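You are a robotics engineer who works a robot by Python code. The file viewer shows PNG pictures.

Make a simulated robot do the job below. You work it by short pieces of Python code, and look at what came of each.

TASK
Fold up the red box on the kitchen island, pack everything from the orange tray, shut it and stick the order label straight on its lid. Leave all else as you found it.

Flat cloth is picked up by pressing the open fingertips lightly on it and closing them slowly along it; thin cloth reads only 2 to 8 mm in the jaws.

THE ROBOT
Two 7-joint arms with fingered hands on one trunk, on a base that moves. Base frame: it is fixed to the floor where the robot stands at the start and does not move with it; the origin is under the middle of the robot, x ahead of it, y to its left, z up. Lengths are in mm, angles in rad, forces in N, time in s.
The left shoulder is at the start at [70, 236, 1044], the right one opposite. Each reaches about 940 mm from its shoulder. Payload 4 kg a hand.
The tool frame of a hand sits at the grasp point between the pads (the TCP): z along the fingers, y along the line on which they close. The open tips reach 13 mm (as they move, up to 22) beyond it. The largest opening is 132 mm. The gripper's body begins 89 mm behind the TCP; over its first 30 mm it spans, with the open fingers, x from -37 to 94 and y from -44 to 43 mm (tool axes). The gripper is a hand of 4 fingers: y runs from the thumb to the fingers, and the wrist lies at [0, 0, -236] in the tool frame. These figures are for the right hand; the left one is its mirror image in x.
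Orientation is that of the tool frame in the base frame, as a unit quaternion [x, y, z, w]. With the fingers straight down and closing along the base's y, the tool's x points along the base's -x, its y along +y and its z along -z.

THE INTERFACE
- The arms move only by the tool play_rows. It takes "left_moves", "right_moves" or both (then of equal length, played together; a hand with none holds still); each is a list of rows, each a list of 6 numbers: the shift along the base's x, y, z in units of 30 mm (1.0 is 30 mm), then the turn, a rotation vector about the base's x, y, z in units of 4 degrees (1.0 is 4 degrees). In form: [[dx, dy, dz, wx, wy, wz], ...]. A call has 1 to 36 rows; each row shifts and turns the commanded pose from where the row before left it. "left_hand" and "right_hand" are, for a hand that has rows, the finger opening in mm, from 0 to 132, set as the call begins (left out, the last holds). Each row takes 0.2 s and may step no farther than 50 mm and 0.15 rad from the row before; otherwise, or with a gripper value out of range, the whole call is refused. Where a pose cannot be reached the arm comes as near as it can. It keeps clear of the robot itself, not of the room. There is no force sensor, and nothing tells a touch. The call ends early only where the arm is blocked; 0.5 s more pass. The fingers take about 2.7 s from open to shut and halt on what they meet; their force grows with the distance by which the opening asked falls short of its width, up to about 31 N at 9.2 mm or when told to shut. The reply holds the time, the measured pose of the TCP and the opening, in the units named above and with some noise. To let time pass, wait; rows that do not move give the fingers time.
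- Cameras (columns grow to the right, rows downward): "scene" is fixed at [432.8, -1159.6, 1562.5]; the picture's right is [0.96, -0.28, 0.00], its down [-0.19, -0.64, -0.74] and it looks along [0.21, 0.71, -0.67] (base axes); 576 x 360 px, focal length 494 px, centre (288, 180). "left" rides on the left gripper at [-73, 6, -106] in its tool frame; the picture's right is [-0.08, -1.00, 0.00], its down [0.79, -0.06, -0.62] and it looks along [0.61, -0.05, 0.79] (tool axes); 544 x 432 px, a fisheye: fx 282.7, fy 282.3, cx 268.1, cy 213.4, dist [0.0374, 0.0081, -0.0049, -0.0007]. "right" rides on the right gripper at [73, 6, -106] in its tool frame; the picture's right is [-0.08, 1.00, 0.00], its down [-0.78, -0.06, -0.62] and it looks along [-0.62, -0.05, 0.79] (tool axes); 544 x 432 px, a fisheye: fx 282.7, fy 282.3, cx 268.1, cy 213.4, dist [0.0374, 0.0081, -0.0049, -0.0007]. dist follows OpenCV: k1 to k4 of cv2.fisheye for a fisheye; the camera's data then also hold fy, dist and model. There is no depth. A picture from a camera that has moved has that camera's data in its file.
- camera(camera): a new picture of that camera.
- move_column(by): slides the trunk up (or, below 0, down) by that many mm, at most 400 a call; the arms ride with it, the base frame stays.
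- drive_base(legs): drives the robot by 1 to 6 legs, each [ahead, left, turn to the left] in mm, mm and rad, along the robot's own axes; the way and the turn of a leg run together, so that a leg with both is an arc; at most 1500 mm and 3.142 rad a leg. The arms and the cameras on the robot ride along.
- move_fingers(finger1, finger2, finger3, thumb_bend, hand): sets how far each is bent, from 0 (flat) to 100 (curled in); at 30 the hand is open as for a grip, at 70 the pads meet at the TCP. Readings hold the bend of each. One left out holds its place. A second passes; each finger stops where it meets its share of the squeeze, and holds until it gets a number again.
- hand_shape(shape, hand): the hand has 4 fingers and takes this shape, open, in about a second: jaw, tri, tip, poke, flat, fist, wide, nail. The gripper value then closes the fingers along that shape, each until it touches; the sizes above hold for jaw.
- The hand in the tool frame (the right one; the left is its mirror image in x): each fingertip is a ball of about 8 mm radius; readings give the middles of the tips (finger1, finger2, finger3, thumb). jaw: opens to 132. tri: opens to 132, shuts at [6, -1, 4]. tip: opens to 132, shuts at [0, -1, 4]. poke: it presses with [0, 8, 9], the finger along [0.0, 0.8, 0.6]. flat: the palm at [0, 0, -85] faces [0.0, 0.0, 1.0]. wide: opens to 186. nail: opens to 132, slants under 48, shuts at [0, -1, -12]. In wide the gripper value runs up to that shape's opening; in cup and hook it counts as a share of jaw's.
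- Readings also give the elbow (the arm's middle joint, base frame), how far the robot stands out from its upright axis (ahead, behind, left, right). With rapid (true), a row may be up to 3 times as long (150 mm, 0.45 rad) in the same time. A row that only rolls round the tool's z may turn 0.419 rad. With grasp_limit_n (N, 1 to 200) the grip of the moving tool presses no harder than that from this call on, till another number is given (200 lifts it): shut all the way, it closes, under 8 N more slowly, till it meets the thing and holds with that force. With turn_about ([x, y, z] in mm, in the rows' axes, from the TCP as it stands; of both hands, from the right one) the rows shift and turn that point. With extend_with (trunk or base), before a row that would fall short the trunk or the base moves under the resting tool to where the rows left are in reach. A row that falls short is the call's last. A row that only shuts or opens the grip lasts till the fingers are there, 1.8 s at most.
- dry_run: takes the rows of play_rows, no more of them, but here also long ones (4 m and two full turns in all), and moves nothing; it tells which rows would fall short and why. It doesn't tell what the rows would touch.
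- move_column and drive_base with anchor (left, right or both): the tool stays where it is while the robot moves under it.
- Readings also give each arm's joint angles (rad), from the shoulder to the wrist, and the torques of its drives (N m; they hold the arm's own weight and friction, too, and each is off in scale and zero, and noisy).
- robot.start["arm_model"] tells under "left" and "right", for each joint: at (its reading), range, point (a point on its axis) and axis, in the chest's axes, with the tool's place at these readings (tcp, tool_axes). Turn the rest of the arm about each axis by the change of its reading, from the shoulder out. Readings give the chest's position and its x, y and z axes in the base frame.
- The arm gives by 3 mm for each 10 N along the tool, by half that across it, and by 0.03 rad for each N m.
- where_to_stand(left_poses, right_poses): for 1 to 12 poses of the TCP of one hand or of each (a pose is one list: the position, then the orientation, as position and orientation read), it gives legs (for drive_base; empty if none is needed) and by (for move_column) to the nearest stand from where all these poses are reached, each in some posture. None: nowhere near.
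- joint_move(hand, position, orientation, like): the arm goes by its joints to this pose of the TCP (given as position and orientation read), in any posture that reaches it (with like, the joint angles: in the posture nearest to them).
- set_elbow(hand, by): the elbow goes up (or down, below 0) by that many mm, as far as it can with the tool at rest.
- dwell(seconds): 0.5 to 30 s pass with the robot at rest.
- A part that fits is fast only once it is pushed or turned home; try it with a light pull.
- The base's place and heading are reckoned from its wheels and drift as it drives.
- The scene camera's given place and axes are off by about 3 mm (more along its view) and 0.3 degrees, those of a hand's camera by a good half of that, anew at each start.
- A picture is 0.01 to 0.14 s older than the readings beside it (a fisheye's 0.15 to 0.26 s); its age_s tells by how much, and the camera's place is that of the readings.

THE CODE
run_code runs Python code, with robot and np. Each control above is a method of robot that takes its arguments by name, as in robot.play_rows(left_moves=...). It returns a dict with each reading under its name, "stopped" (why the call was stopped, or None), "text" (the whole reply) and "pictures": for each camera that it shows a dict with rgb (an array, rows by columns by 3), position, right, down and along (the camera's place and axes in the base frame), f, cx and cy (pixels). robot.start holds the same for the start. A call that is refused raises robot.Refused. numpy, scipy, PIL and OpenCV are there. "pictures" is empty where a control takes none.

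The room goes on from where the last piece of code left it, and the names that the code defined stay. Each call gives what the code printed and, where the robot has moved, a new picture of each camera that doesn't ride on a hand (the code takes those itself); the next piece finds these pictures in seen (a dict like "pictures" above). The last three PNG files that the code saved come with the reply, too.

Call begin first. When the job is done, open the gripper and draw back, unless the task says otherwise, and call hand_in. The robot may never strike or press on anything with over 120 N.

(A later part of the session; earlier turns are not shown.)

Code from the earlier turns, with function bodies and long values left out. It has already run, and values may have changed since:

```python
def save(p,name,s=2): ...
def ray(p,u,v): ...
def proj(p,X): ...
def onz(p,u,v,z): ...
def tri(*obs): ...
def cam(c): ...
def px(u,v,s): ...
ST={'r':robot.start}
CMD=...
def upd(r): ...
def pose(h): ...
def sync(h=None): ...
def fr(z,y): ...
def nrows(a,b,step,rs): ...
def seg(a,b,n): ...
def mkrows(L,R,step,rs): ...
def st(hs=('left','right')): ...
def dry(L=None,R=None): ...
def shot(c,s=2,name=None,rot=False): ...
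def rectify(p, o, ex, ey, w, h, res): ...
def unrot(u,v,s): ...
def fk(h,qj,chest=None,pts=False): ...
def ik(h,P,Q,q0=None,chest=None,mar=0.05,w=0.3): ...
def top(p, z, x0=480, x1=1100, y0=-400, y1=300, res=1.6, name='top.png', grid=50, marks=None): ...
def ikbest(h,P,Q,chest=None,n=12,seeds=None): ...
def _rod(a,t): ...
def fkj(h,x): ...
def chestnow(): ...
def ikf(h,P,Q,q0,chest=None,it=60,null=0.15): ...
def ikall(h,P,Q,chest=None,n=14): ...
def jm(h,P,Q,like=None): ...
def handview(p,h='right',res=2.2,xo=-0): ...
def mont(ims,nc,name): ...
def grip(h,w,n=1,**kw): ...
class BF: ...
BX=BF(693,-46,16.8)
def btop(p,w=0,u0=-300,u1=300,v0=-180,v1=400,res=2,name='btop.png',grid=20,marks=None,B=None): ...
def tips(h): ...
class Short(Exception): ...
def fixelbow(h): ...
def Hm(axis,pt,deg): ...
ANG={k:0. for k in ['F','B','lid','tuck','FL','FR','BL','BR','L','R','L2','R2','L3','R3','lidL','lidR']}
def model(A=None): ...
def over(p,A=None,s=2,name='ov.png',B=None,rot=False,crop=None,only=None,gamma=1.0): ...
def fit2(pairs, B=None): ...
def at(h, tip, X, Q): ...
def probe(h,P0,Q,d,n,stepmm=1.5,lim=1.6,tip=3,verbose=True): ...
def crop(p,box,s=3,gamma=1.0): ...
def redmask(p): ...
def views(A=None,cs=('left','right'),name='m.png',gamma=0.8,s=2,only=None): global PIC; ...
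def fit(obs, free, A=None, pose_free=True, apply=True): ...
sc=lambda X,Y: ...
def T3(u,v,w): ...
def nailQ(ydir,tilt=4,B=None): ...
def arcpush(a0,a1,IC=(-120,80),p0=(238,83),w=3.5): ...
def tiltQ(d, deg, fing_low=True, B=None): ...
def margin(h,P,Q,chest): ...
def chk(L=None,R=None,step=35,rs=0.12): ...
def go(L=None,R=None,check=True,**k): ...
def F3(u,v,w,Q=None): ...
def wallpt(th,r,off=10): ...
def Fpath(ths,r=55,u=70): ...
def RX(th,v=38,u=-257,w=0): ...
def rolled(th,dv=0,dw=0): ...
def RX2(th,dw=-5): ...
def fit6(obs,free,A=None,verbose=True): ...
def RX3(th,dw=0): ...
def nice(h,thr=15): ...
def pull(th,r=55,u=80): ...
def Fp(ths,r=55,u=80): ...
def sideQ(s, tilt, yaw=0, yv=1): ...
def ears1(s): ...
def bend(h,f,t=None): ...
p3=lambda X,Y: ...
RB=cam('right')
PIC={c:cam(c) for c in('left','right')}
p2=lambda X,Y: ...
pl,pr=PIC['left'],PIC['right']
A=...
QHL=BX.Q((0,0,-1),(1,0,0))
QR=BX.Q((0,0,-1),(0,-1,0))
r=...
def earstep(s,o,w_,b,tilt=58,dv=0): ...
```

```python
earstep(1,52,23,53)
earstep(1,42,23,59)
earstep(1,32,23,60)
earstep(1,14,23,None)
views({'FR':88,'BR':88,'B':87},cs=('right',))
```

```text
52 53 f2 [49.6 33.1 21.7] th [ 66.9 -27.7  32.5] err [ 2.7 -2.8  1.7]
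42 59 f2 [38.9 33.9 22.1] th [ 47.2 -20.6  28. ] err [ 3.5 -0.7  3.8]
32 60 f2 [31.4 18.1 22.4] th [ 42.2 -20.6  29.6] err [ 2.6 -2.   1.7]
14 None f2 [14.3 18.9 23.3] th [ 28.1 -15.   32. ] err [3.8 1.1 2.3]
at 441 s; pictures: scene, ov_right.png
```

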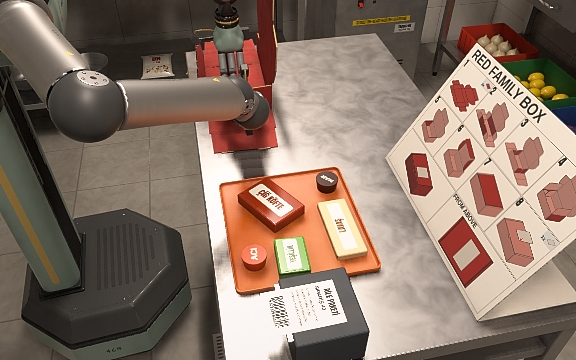

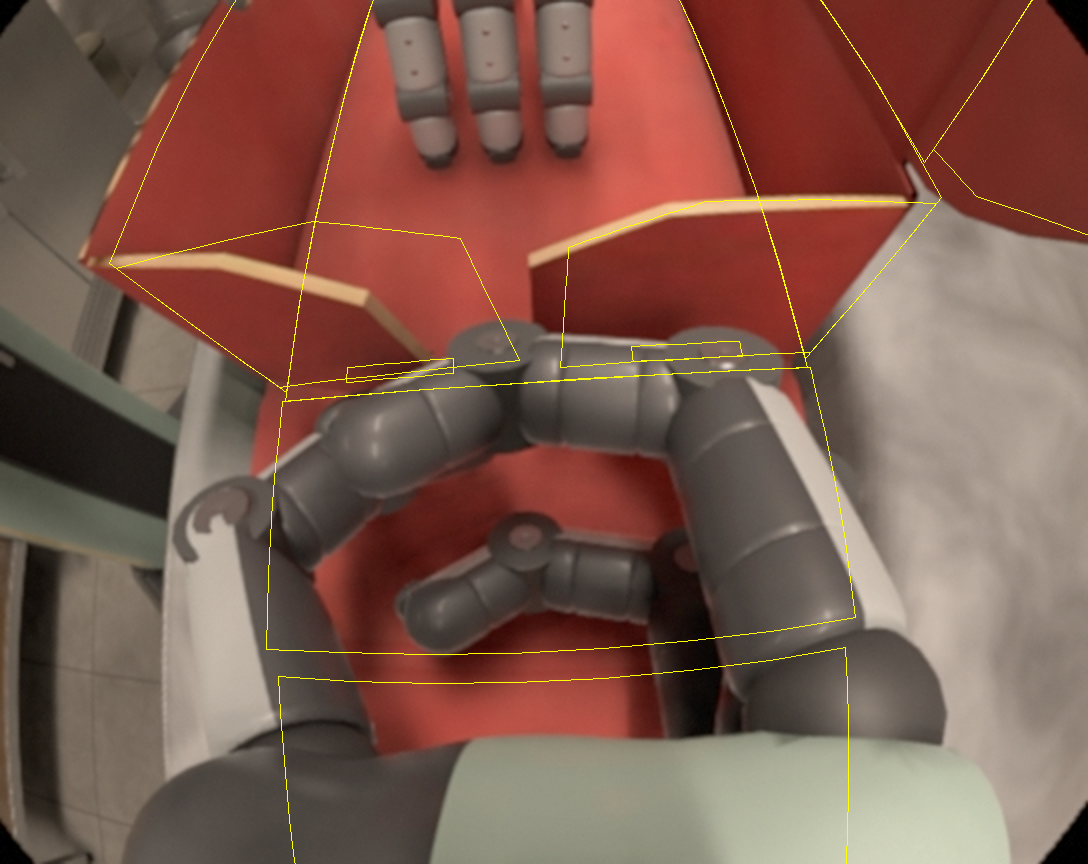

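```python
earstep(1,-6,23,None)
RA=cam('right')
go(R=(BX.P(121.5+85,0,30),sideQ(1,58)),step=8,quiet=True)
bend('right',[100,35,100],35)
r=bend('right',[100,57,100],57);r=upd(robot.dwell(seconds=0.5));print(r['right_fingertips'])
RB=cam('right')
over(RA,{'FR':90,'BR':105,'B':87},name='a.png');_=over(RB,{'FR':55,'BR':70,'B':85},name='b.png')
```

```text
-6 None f2 [-6.7 18.  25.4] th [  7.1 -16.   34.1] err [2.8 0.1 4.4]
[[22.4, -21.8, -43.5], [0.3, 31.0, 5.8], [-23.1, -22.1, -43.6], [0.0, -34.8, 3.7]]
at 448 s; pictures: scene, a.png, b.png
```

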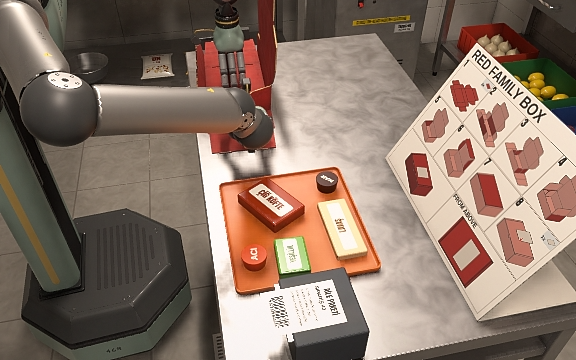

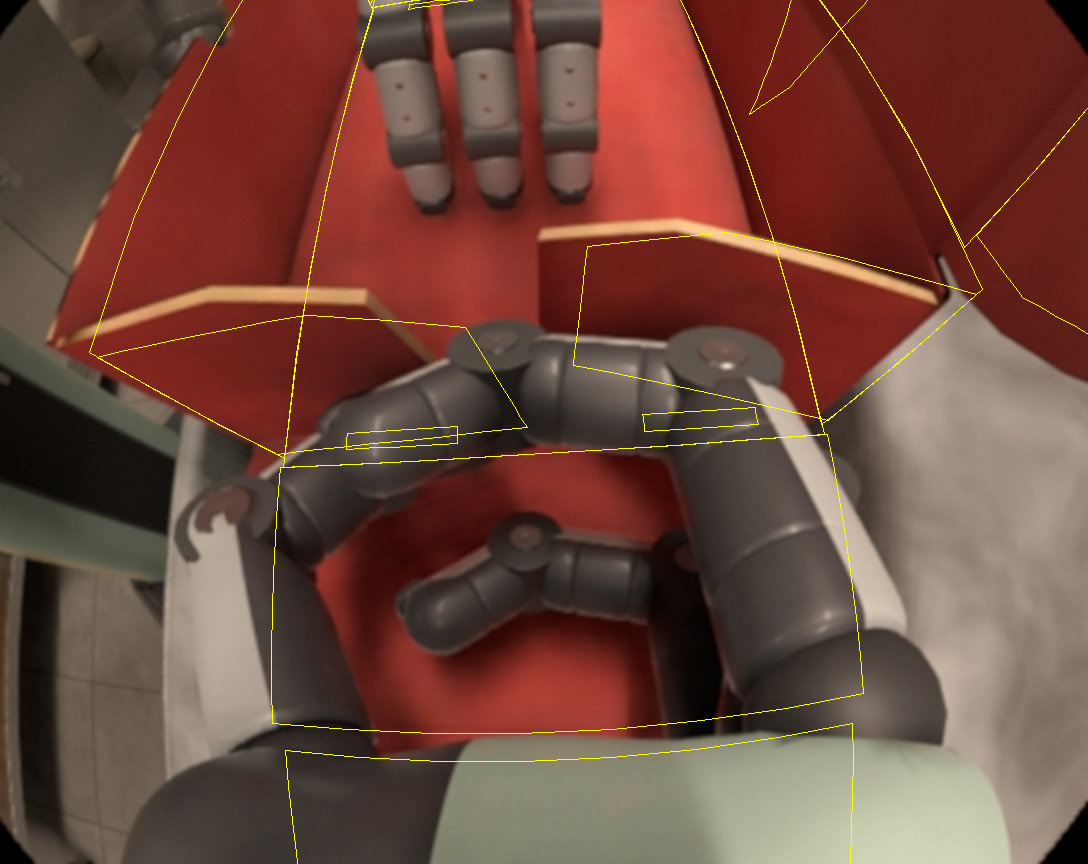

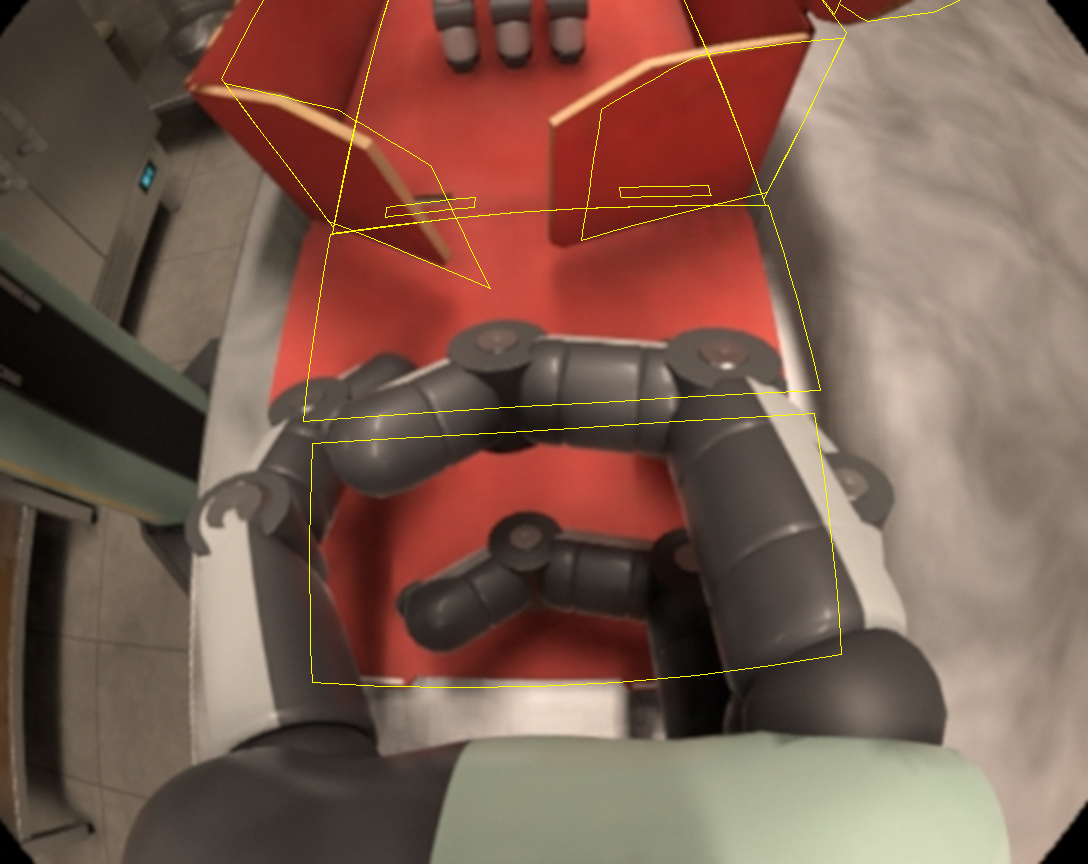

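```python
pl=cam('left');over(pl,name='a.png',gamma=0.8)
A=fit([(RB,p2(190,86),'F',2),(RB,p2(275,102),'FR',3),(RB,p2(368,144),'FR',2),(RB,p2(449,263),'FR',1),(RB,p2(809,36),'B',2),(RB,p2(647,64),'BR',3),(RB,p2(552,122),'BR',2),(RB,p2(551,244),'BR',1),(RB,p2(452,197),'slotR1',(2,3)),(RB,p2(310,224),'R',0),(RB,p2(749,209),'R',3)],['F','B','FR','BR'],{'FR':55,'BR':70})
ANG.update({k:float(v) for k,v in A.items()})
over(RB,name='b.png');_=over(pl,name='a.png',gamma=0.8)
print(ST['r']['left_joint torques'],pose('left')[0]-CMD['left'][0],ST['r']['left_fingertips'])
```

```text
res [-1.8, -1.9, 1.9, -1.4, -2.3, -0.6, 1.9, 2.0, 1.6, -2.3, -0.7, -0.2, -0.2, -0.9, -0.3, 1.8, 0.1, 0.8, 0.7, 1.0, -0.9, 0.4]
pose [617.1 -12.2  -7.9] {'F': np.float64(77.3), 'B': np.float64(87.4), 'FR': np.float64(57.2), 'BR': np.float64(69.2)}
[12.32, 1.39, 2.77, -2.15, 0.79, -0.89, 0.25] [-1.  -0.4  9.4] [[-23.5, 68.4, 5.9], [0.0, 68.1, 4.8], [22.7, 67.9, 4.6], [-0.4, -70.2, 3.6]]
at 448 s; pictures: b.png, a.png
```

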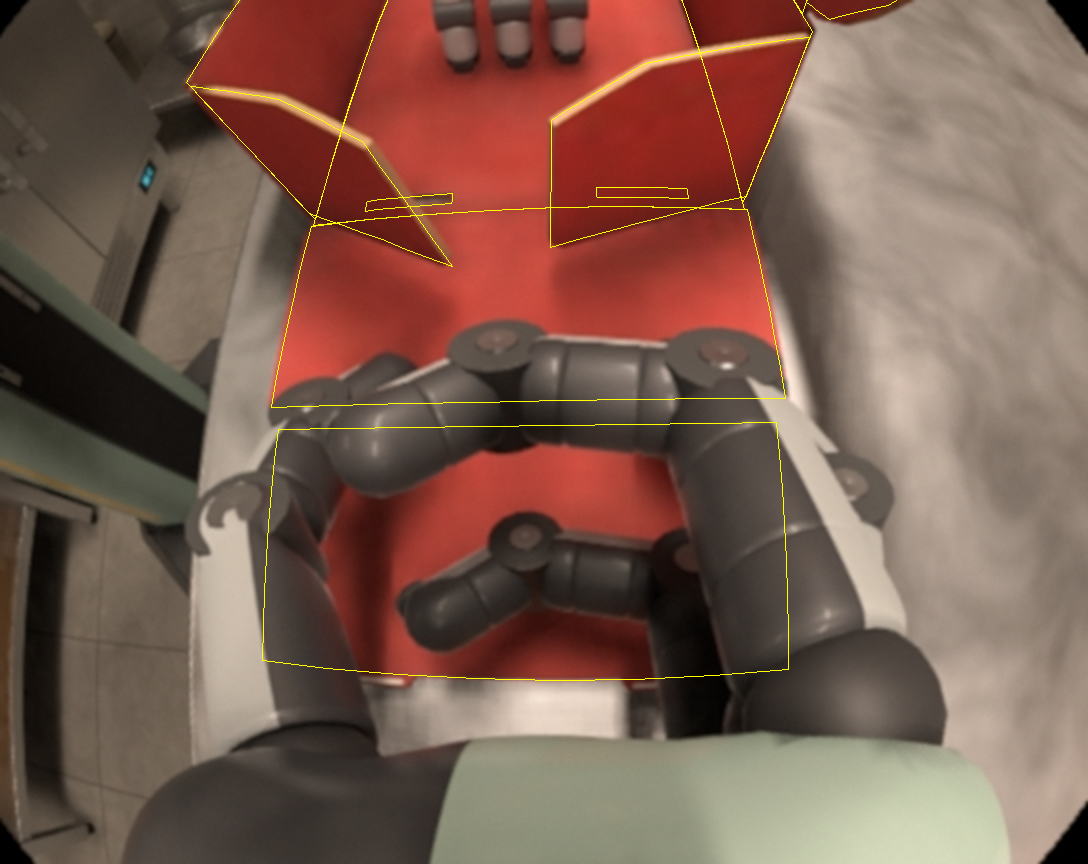

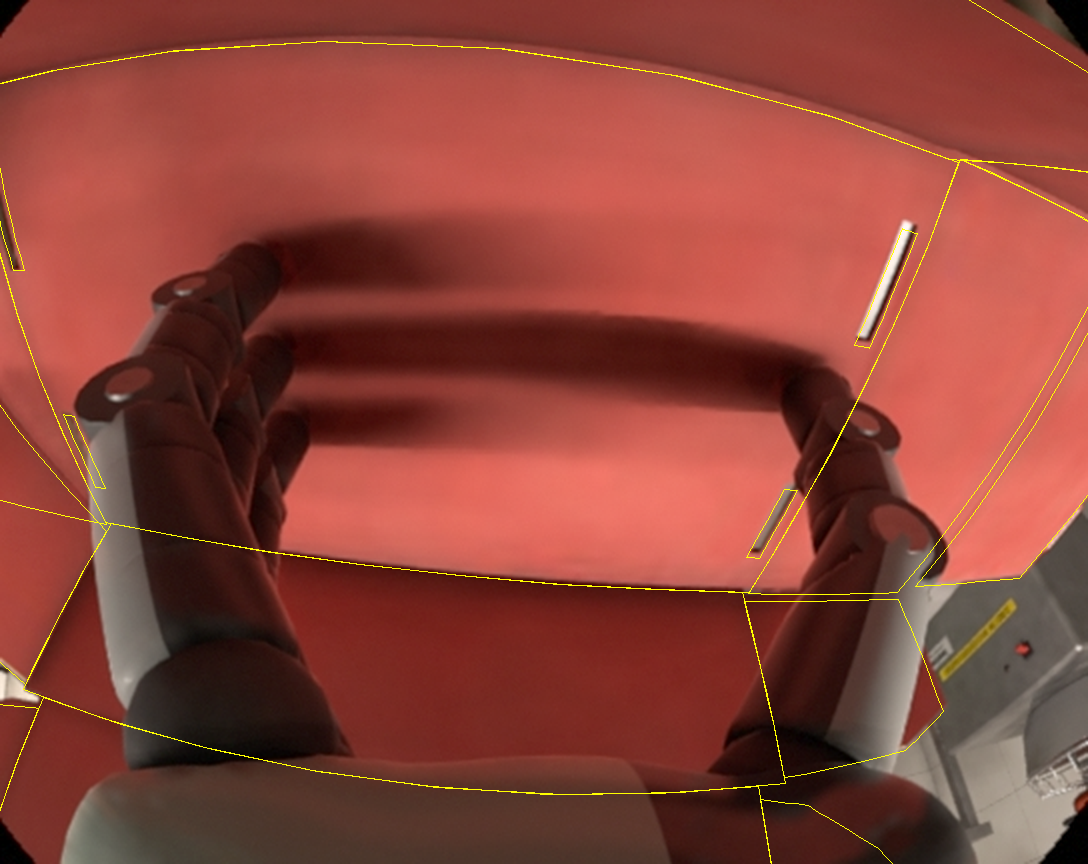

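```python
go(L=(CMD['left'][0]+[0,0,-3],None),step=3,quiet=True)
r=bend('right',[100,60,100],61);r=upd(robot.dwell(seconds=0.5));print(r['right_fingertips'])
earstep(1,55,26,None,dv=2);earstep(1,15,24,None,dv=2);earstep(1,-10,22,None,dv=2);earstep(1,-22,21,None,dv=2)
upd(robot.dwell(seconds=1))
RA=cam('right')
go(R=[(BX.P(121.5+20,2,23),None),(BX.P(121.5+70,2,30),None)],step=6,quiet=True)
RB=cam('right')
over(RA,{'FR':125,'BR':125,'F':82},name='a.png');_=over(RB,{'FR':90,'BR':90,'F':82},name='b.png')
```

```text
[[22.4, -21.8, -43.5], [0.8, 25.3, 4.9], [-23.1, -22.1, -43.6], [-1.1, -16.8, -2.4]]
55 None f2 [52.  22.2 26.1] th [ 59.3 -19.8  28.2] err [ 1.6 -5.   1.9]
15 None f2 [13.2 22.4 24.6] th [ 27.9 -20.8  32.5] err [ 2.8 -4.9  2.4]
-10 None f2 [-12.9  24.7  21.3] th [  0.4 -21.8  28.3] err [ 1.7 -2.6  1.1]
-22 None f2 [-26.1  24.5  21.6] th [-12.8 -22.   28.6] err [ 0.5 -2.8  2.4]
at 464 s; pictures: scene, a.png, b.png
```

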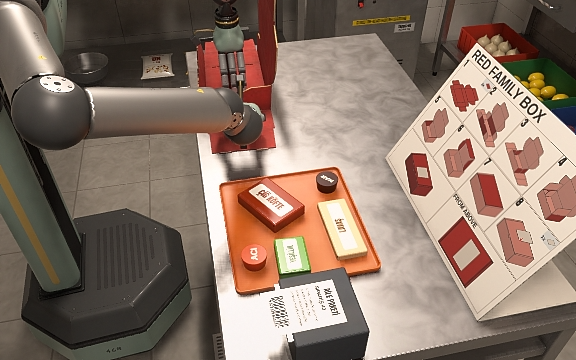

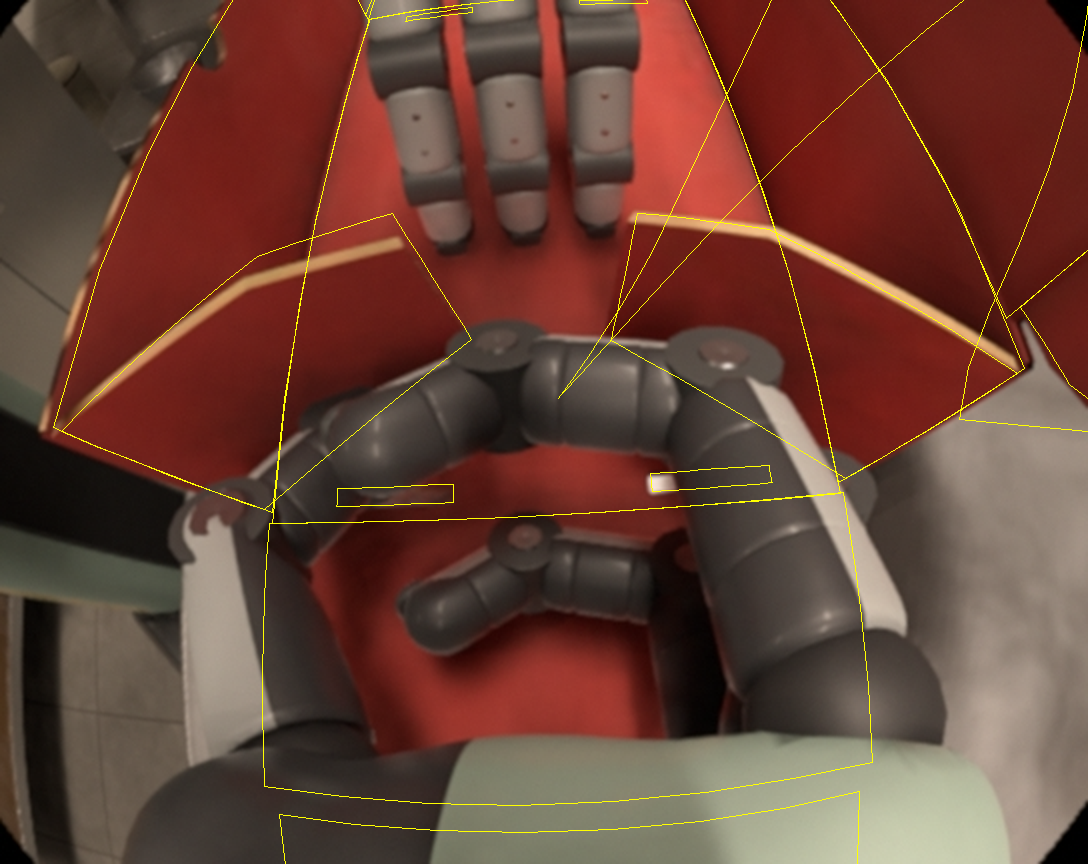

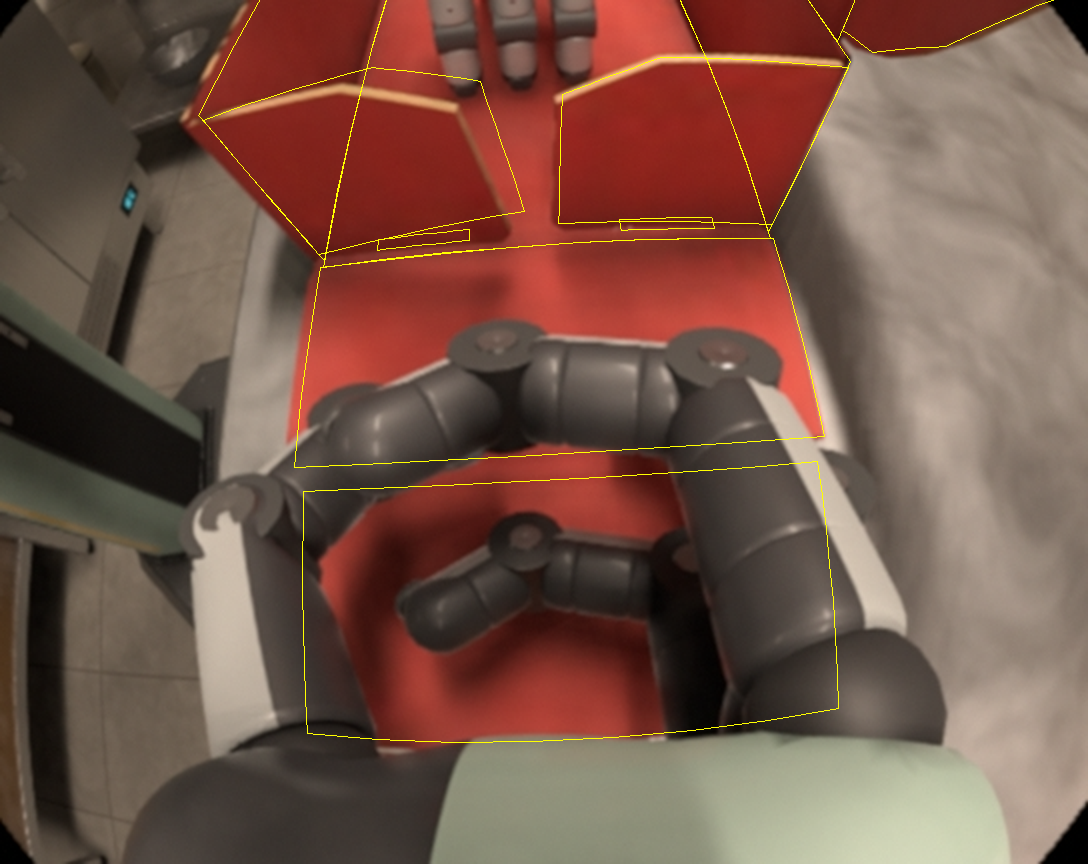

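```python
bend('right',[100,60,100],40);r=bend('right',[100,60,100],55);r=upd(robot.dwell(seconds=0.5));print(r['right_fingertips'])
earstep(1,20,25,None,dv=2);earstep(1,-5,22,None,dv=2);earstep(1,-19,20,None,dv=2)
upd(robot.dwell(seconds=1))
RA=cam('right')
go(R=[(BX.P(121.5+20,2,22),None),(BX.P(121.5+70,2,30),None)],step=6,quiet=True)
RB=cam('right')
over(RA,{'FR':125,'BR':120,'F':80},name='a.png');_=over(RB,{'FR':90,'BR':90,'F':80},name='b.png')
```

```text
[[22.4, -21.8, -43.5], [-0.2, 24.2, 5.7], [-23.1, -22.1, -43.6], [-0.3, -24.4, -2.6]]
20 None f2 [17.8 22.5 23. ] th [ 24.5 -27.4  27.3] err [ 2.6 -3.7  1. ]
-5 None f2 [-9.9 24.2 20. ] th [  5.7 -23.5  27.4] err [ 1.6 -3.3  0.9]
-19 None f2 [-23.   26.7  16. ] th [ -5.7 -21.7  26. ] err [ 2.4 -1.7 -0.8]
at 477 s; pictures: scene, a.png, b.png
```

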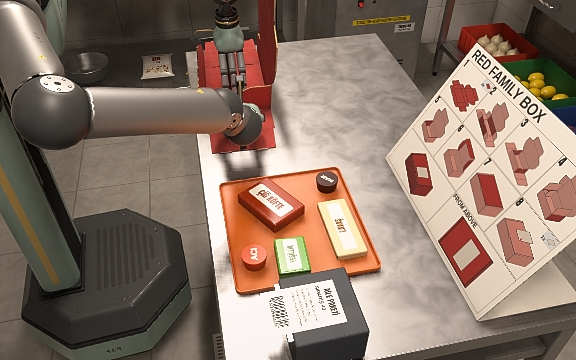

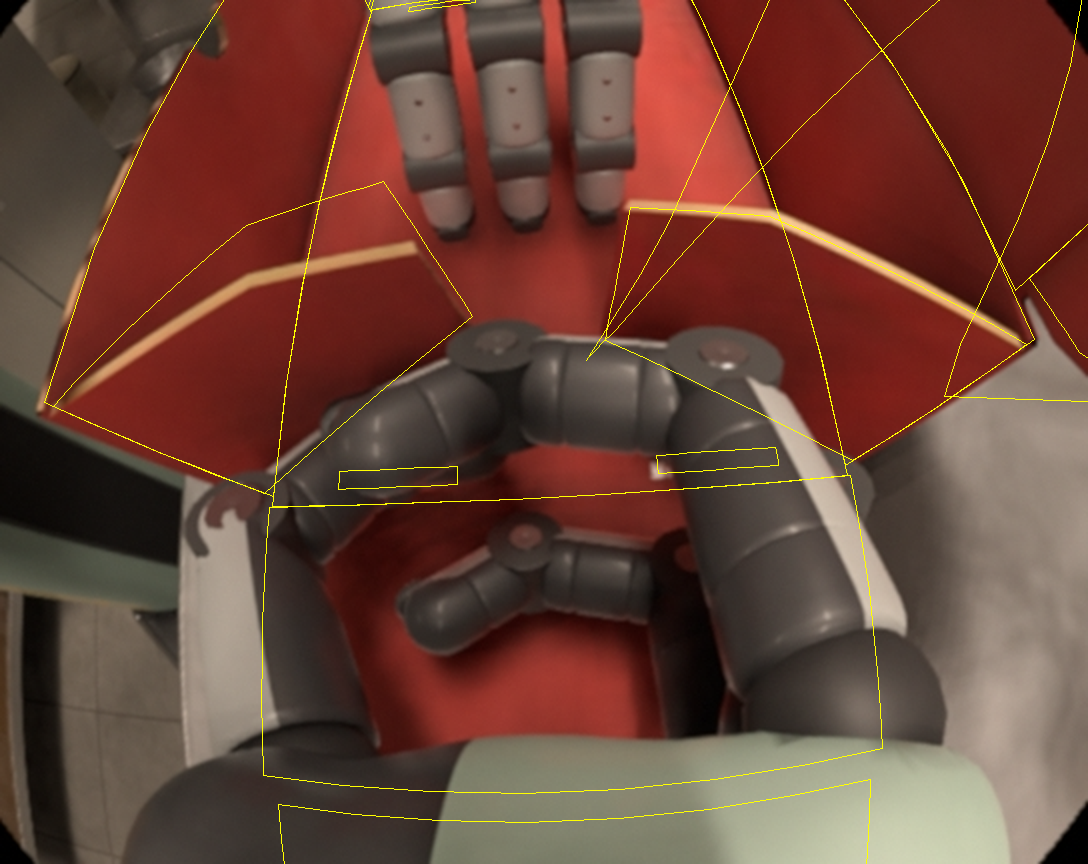

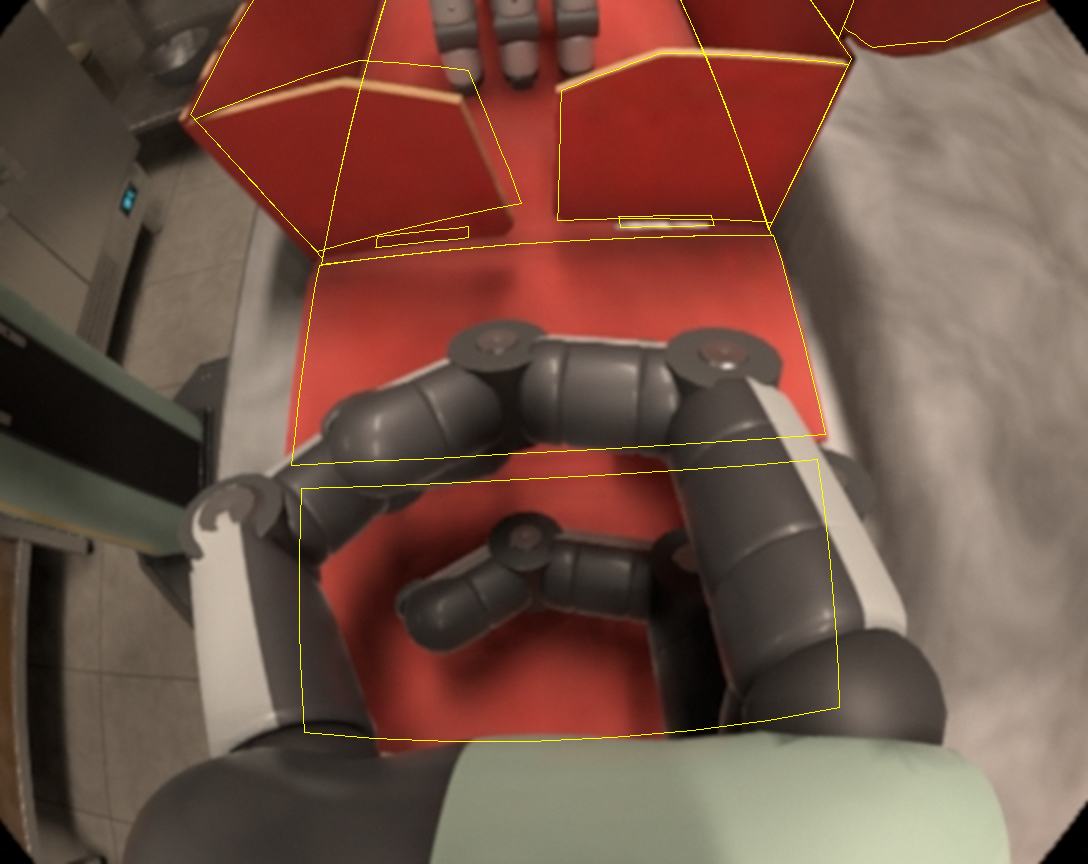

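```python
go(R=(BX.P(121.5+75,-20,34),None),quiet=True)
upd(robot.hand_shape(shape='poke',hand='right'));upd(robot.dwell(seconds=1));print(ST['r']['right_fingertips'])
for o,w_ in((20,27),(-5,24),(-23,22)): earstep(1,o,w_,None,dv=-24)
upd(robot.dwell(seconds=1))
RA=cam('right')
go(R=[(BX.P(121.5+20,-24,23),None),(BX.P(121.5+70,-10,30),None)],step=6,quiet=True)
RB=cam('right')
over(RA,{'FR':125,'BR':110,'F':80},name='a.png');_=over(RB,{'FR':90,'BR':90,'F':80},name='b.png')
```

```text
[[22.5, 10.4, -33.4], [-0.1, 10.6, -33.2], [-23.1, 10.7, -33.4], [-0.3, 0.4, 3.5]]
20 None f2 [ 50.  -17.   44.4] th [ 18.9 -27.3  24.8] err [ 1.8 -3.7 -0.1]
-5 None f2 [ 24.6 -16.9  41.5] th [ -6.4 -27.1  21.9] err [ 1.4 -3.5  0. ]
-23 None f2 [  7.2 -16.9  40.4] th [-23.9 -27.1  20.8] err [ 1.9 -3.5  0.9]
at 490 s; pictures: scene, a.png, b.png
```

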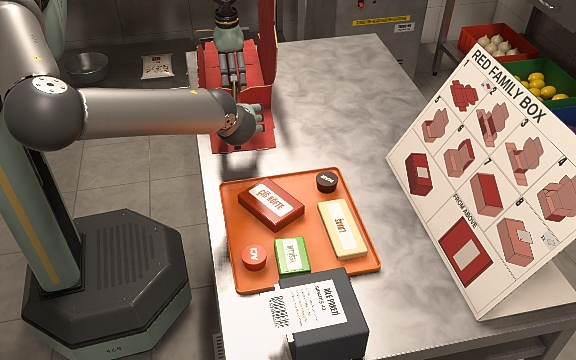

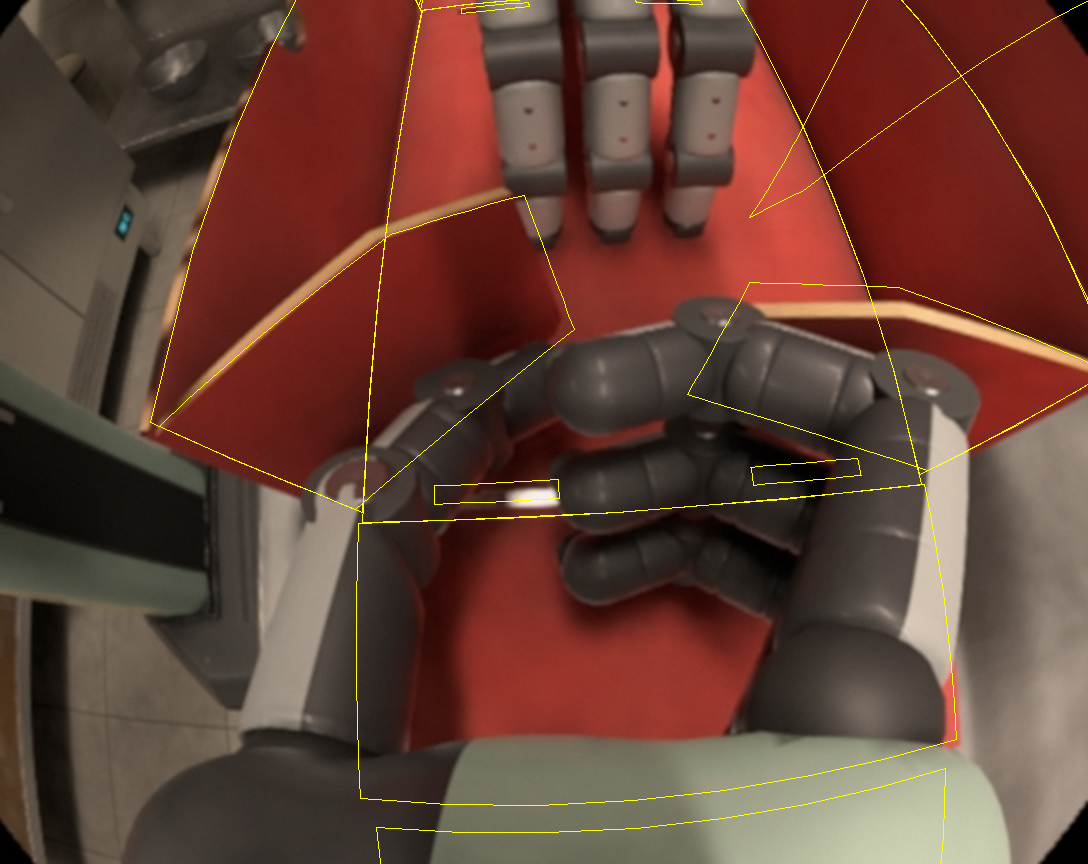

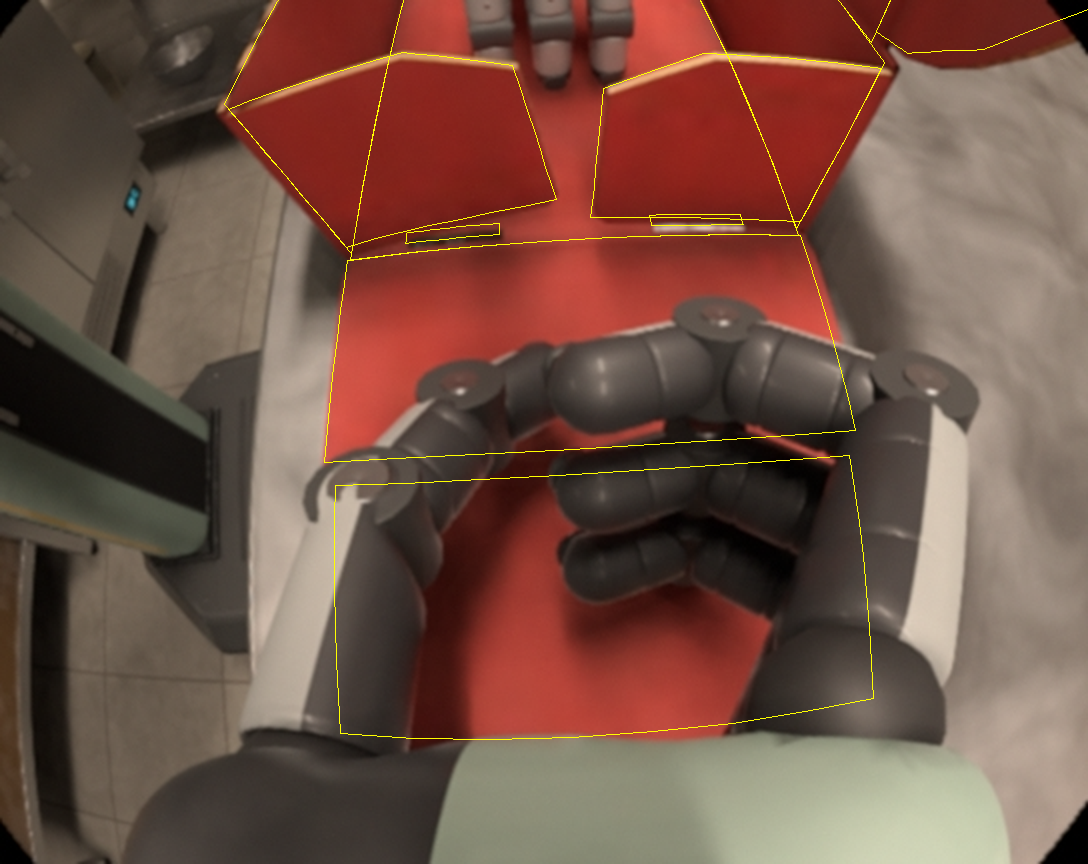

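```python
ANG.update(FR=90,BR=90,F=79,B=86)
go(R=[(BX.P(260,0,80),sideQ(1,58)),(BX.P(290,-10,140),sideQ(1,35)),(BX.P(280,-10,120),BX.Q((0,0,-1),(-1,0,0)))],quiet=True)
upd(robot.hand_shape(shape='nail',hand='right'));grip('right',45,8)
nice('right')
TH=np.array(ST['r']['right_fingertips'][3]);print(ST['r']['right_fingertips'])
QN=nailQ((-1,0,0),tilt=5)
go(R=(at('right',TH,BX.P(297,0,30),QN),QN))
print(BX.inv(tips('right')))
views(cs=('right',))
```

```text
[[22.9, 97.8, -7.8], [0.4, 30.3, -11.3], [-23.2, 102.6, -11.9], [0.0, -32.1, -11.8]]
right pos [ 577.5 -275.   885.7] err [-3.5 -1.3  2.7] rerr [ 0.2 -0.   0.2] z [0.01, 0.09, -1.0] y [0.13, 0.99, 0.09] w 42.9 nail q [2.03, 1.05, -2.22, 2.04, -1.17, 0.13, 1.07]
[[169.1 -26.5  40.3]
 [236.6  -3.7  37.7]
 [164.4  19.4  45.2]
 [298.8  -3.2  32.6]]
at 501 s; pictures: scene, ov_right.png
```

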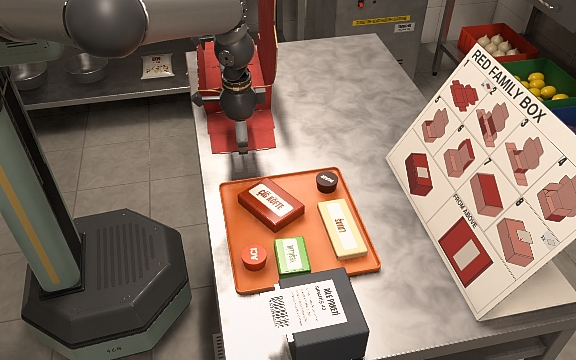

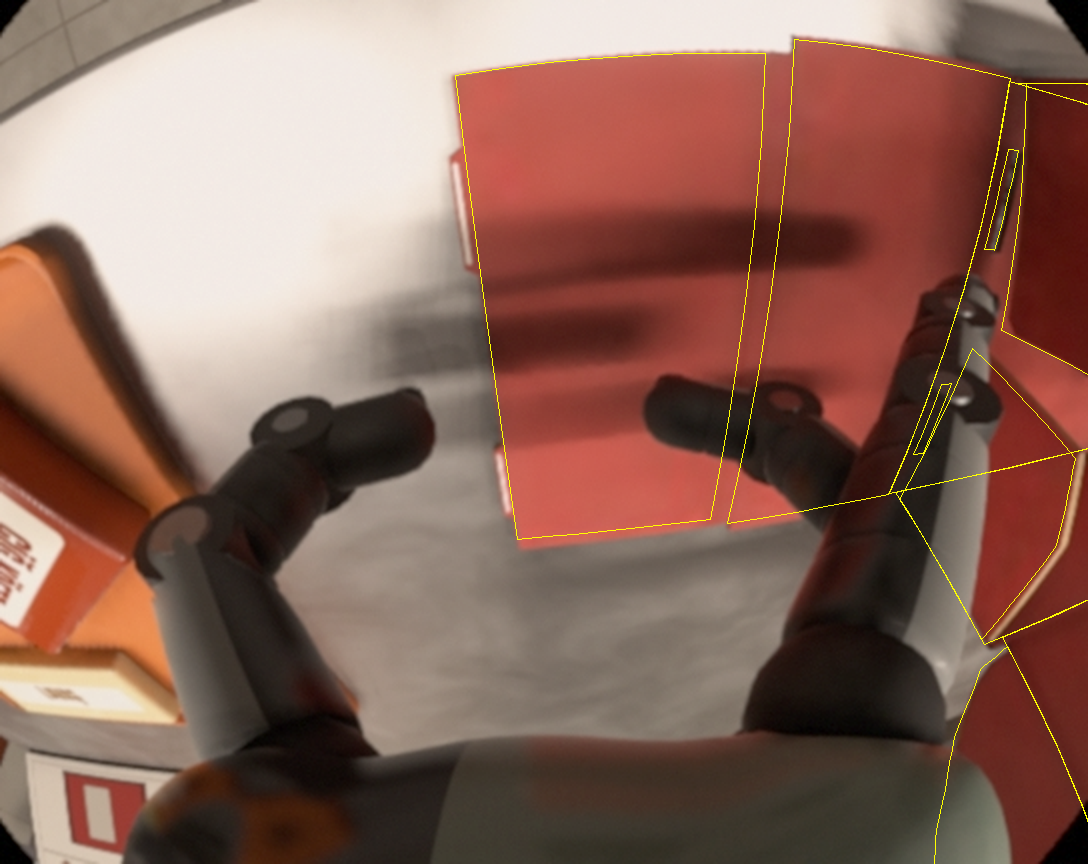

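```python
def resync(h,n=3):
    Ps=[]
    for i in range(n): upd(robot.dwell(seconds=0.5));Ps.append(pose(h)[0])
    CMD[h]=[np.mean(Ps,0),CMD[h][1]]
resync('right')
def N3(u,w,v=2): return (at('right',TH,BX.P(u,v,w),QN),QN)
probe('right',N3(294,12)[0],QN,(0,0,-1),8,lim=1.2)
wz=BX.inv(CMD['right'][0]+QN.apply(TH))[2];print(wz)
ims=[]
for u,w_ in [(286,wz),(282,wz),(279,wz),(278,wz+6),(277,15),(275,24),(272,34)]:
    go(R=N3(u,w_),step=3,quiet=True)
    print(u,w_,BX.inv(tips('right'))[3],np.round(ST['r']['right_joint torques'][:4],1))
    ims.append(crop(cam('right'),(150,20,450,290),1,0.8))
mont(ims,4,'m.png')
_=over(cam('right'),name='b.png')
```

```text
1 -1.5 [294.1   1.3   7.8] [  0.  -32.1 -11.8] [15.3 -5.   9.8 -0.5]
2 0.4 [293.6   2.1   8.2] [  0.  -32.1 -11.8] [15.2 -5.2 10.3 -1.3]
3 -0.2 [293.8   2.3   6.6] [  0.1 -32.4 -12.3] [14.8 -5.   9.  -1.2]
4 1.0 [293.9   1.7   6.4] [  0.1 -32.4 -12.3] [13.8 -5.   8.9 -1.3]
5 2.3 [293.9   1.7   6.2] [  0.1 -32.4 -12.3] [13.1 -5.1  9.  -1. ]
4.5
286 4.5 [286.8   3.1   6.4] [12.3 -4.9  8.4  0.2]
282 4.5 [283.5   4.1   7.4] [12.1 -5.2  8.9 -0.4]
279 4.5 [282.7   2.8   6.6] [11.6 -5.9  9.1  1.1]
278 10.5 [283.2   4.5   8.4] [15.  -5.1 10.9  0.7]
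277 15 [282.6   3.5   9.3] [15.7 -5.8 11.8  0.9]
275 24 [282.4   2.9  20.4] [16.1 -7.6 13.   1.1]
272 34 [278.8   3.4  30.4] [15.6 -7.3 12.8  1.1]
at 513 s; pictures: scene, m.png, b.png
```

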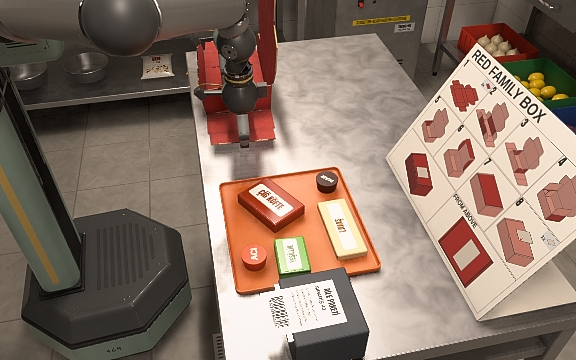

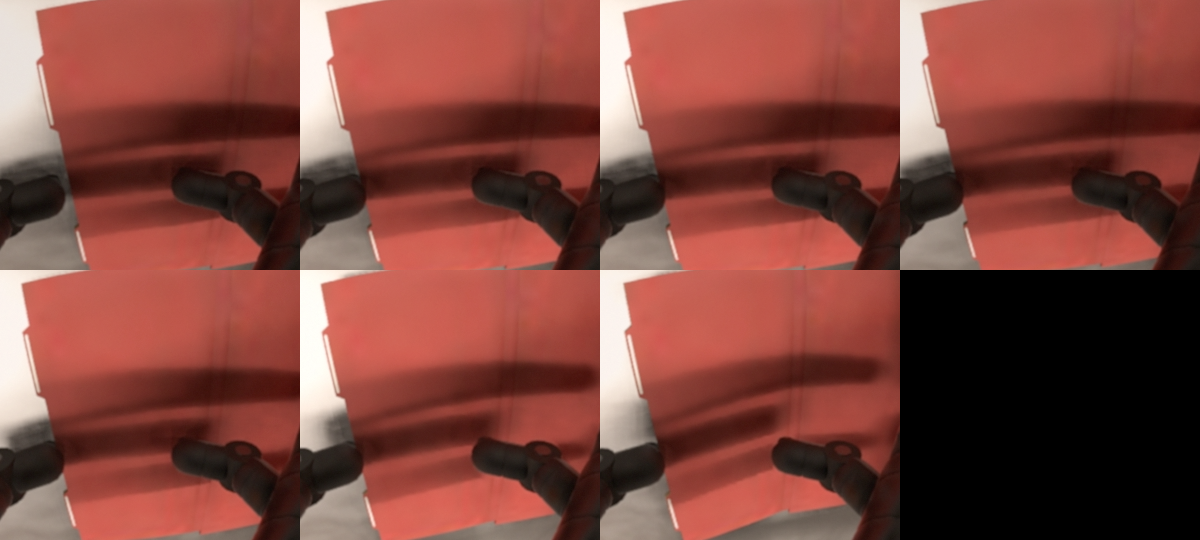

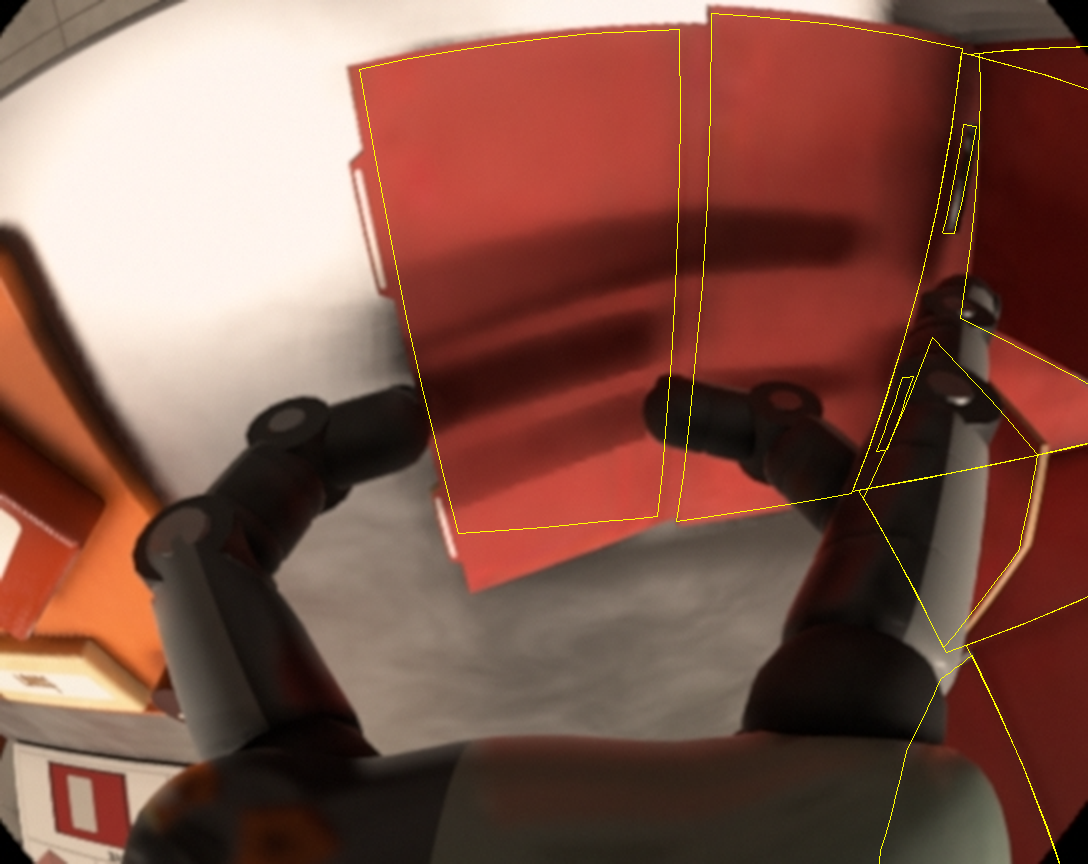

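```python
def N4(be,R=77):
    Q=nailQ((-1,0,0),tilt=5+0.65*(be-24))
    return (at('right',TH,BX.P(202+R*np.cos(np.radians(be)),2,R*np.sin(np.radians(be))),Q),Q)
ims=[]
for be in (34,44,54):
    go(R=N4(be),step=4,rs=0.04,quiet=True)
    print(be,BX.inv(tips('right'))[3],BX.inv(pose('right')[0])-BX.inv(CMD['right'][0]))
    ims.append(crop(cam('right'),(100,0,500,400),1,0.8))
mont(ims,3,'m.png')
views({'R2':25,'R3':25},cs=('scene',))
```

```text
34 [274.5   3.4  42.2] [ 7.7  0.6 -0.3]
44 [258.4   2.2  61.1] [5.2 1.2 3.5]
54 [245.    2.6  68.1] [ 2.3 -0.1  1.7]
at 517 s; pictures: scene, m.png, ov_scene.png
```

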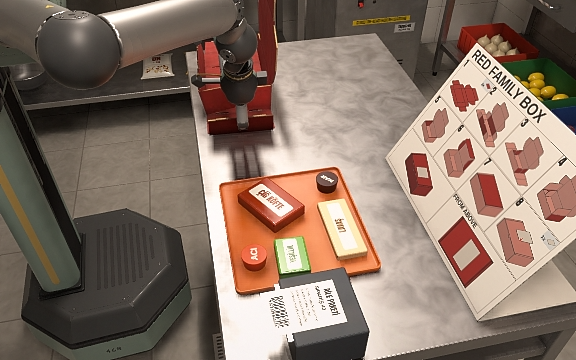

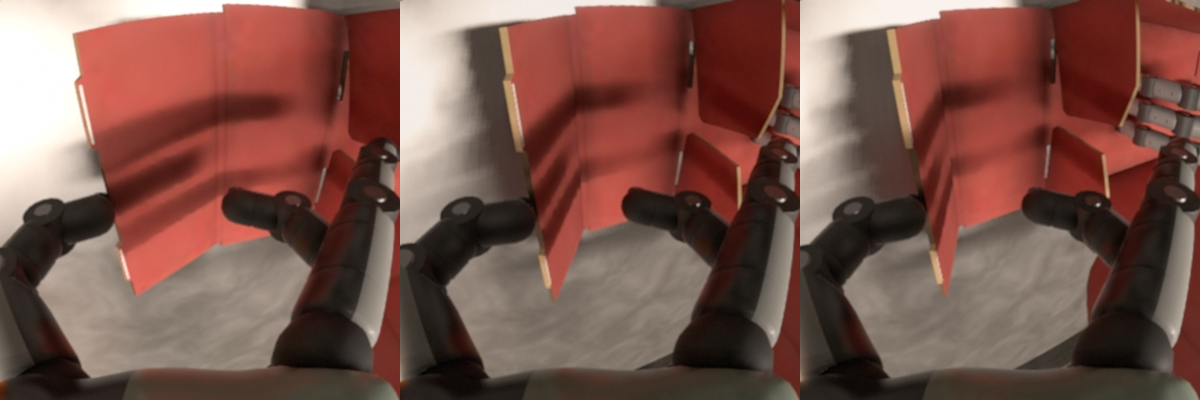

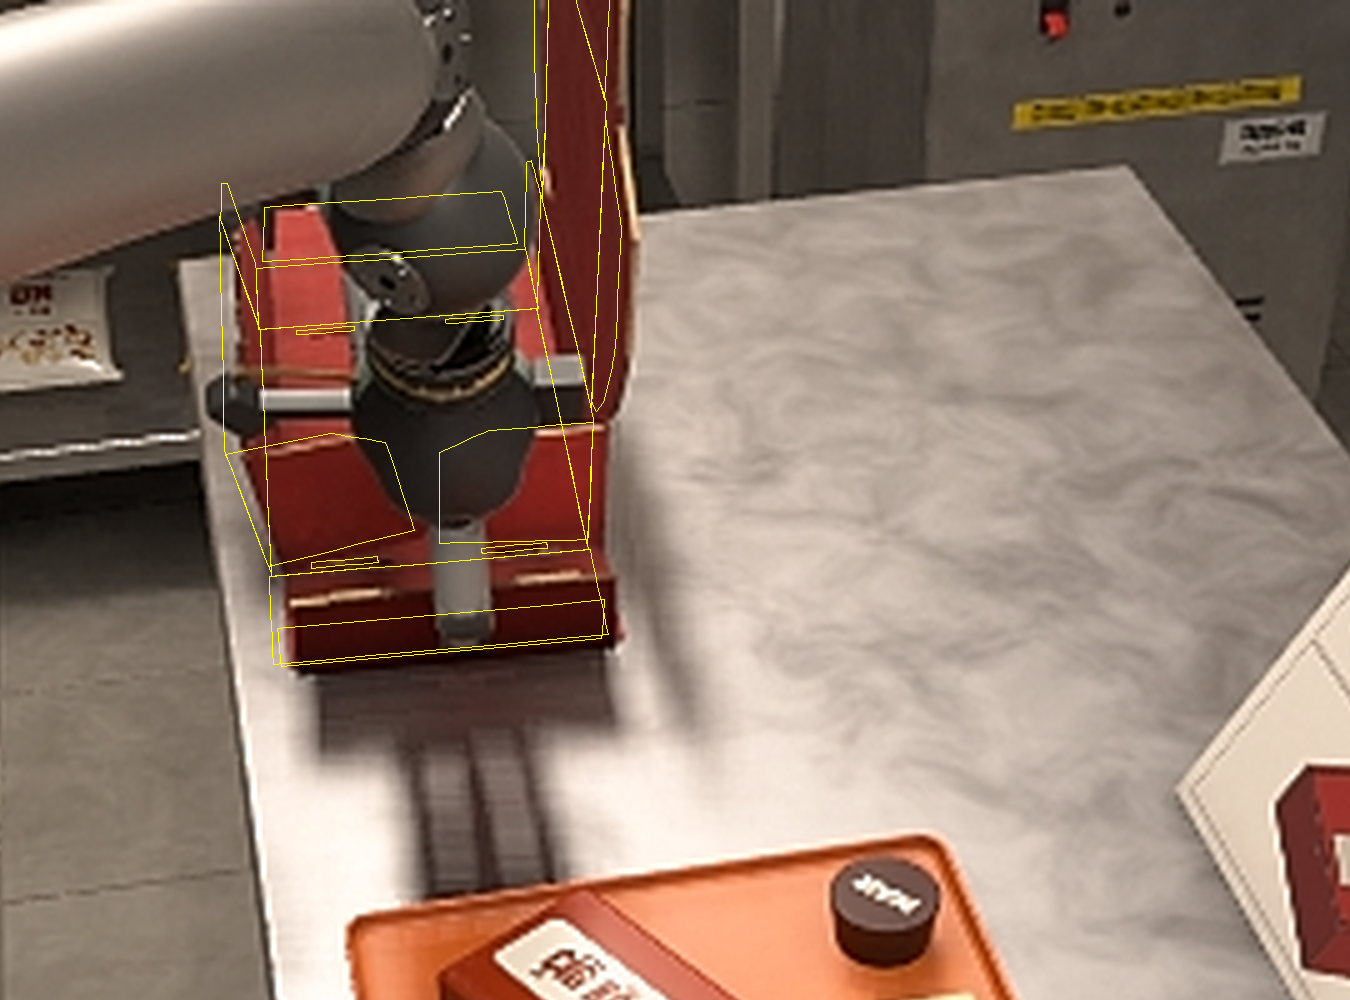

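```python
for be in (66,78):
    go(R=N4(be,74),step=4,rs=0.04,quiet=True)
RA=cam('right')
go(R=[N4(66,78),N4(50,84),N4(40,100)],step=6,rs=0.06,quiet=True)
QHL=BX.Q((0,0,-1),(1,0,0))
go(L=(BX.P(-35,-5,30),QHL),quiet=True)
go(L=(BX.P(-52,-3,30),QHL),lh=92,quiet=True);grip('left',92,4)
go(L=(BX.P(-52,-3,3),QHL),step=6)
print(ST['r']['left_joint torques'],BX.inv(tips('left')))
RB=cam('right')
over(RA,{'R':15,'R2':35,'R3':35},name='a.png');_=over(RB,{'R2':20,'R3':20},name='b.png')
```

```text
left pos [620.9  38.6 874.3] err [-0.3 -1.1  9.3] rerr [-0.6 -0.1 -0. ] z [0.0, -0.01, -1.0] y [-0.14, -0.99, 0.01] w 90.4 jaw q [1.95, 0.08, -2.17, 1.69, -0.95, 0.31, 1.45]
[10.39, 0.97, 1.0, -1.34, 0.56, -1.17, 0.26] [[   2.5  -26.4    7.9]
 [   2.1   -3.5    7.7]
 [   2.6   19.1    8.9]
 [-107.1   -3.     9. ]]
at 528 s; pictures: scene, a.png, b.png
```

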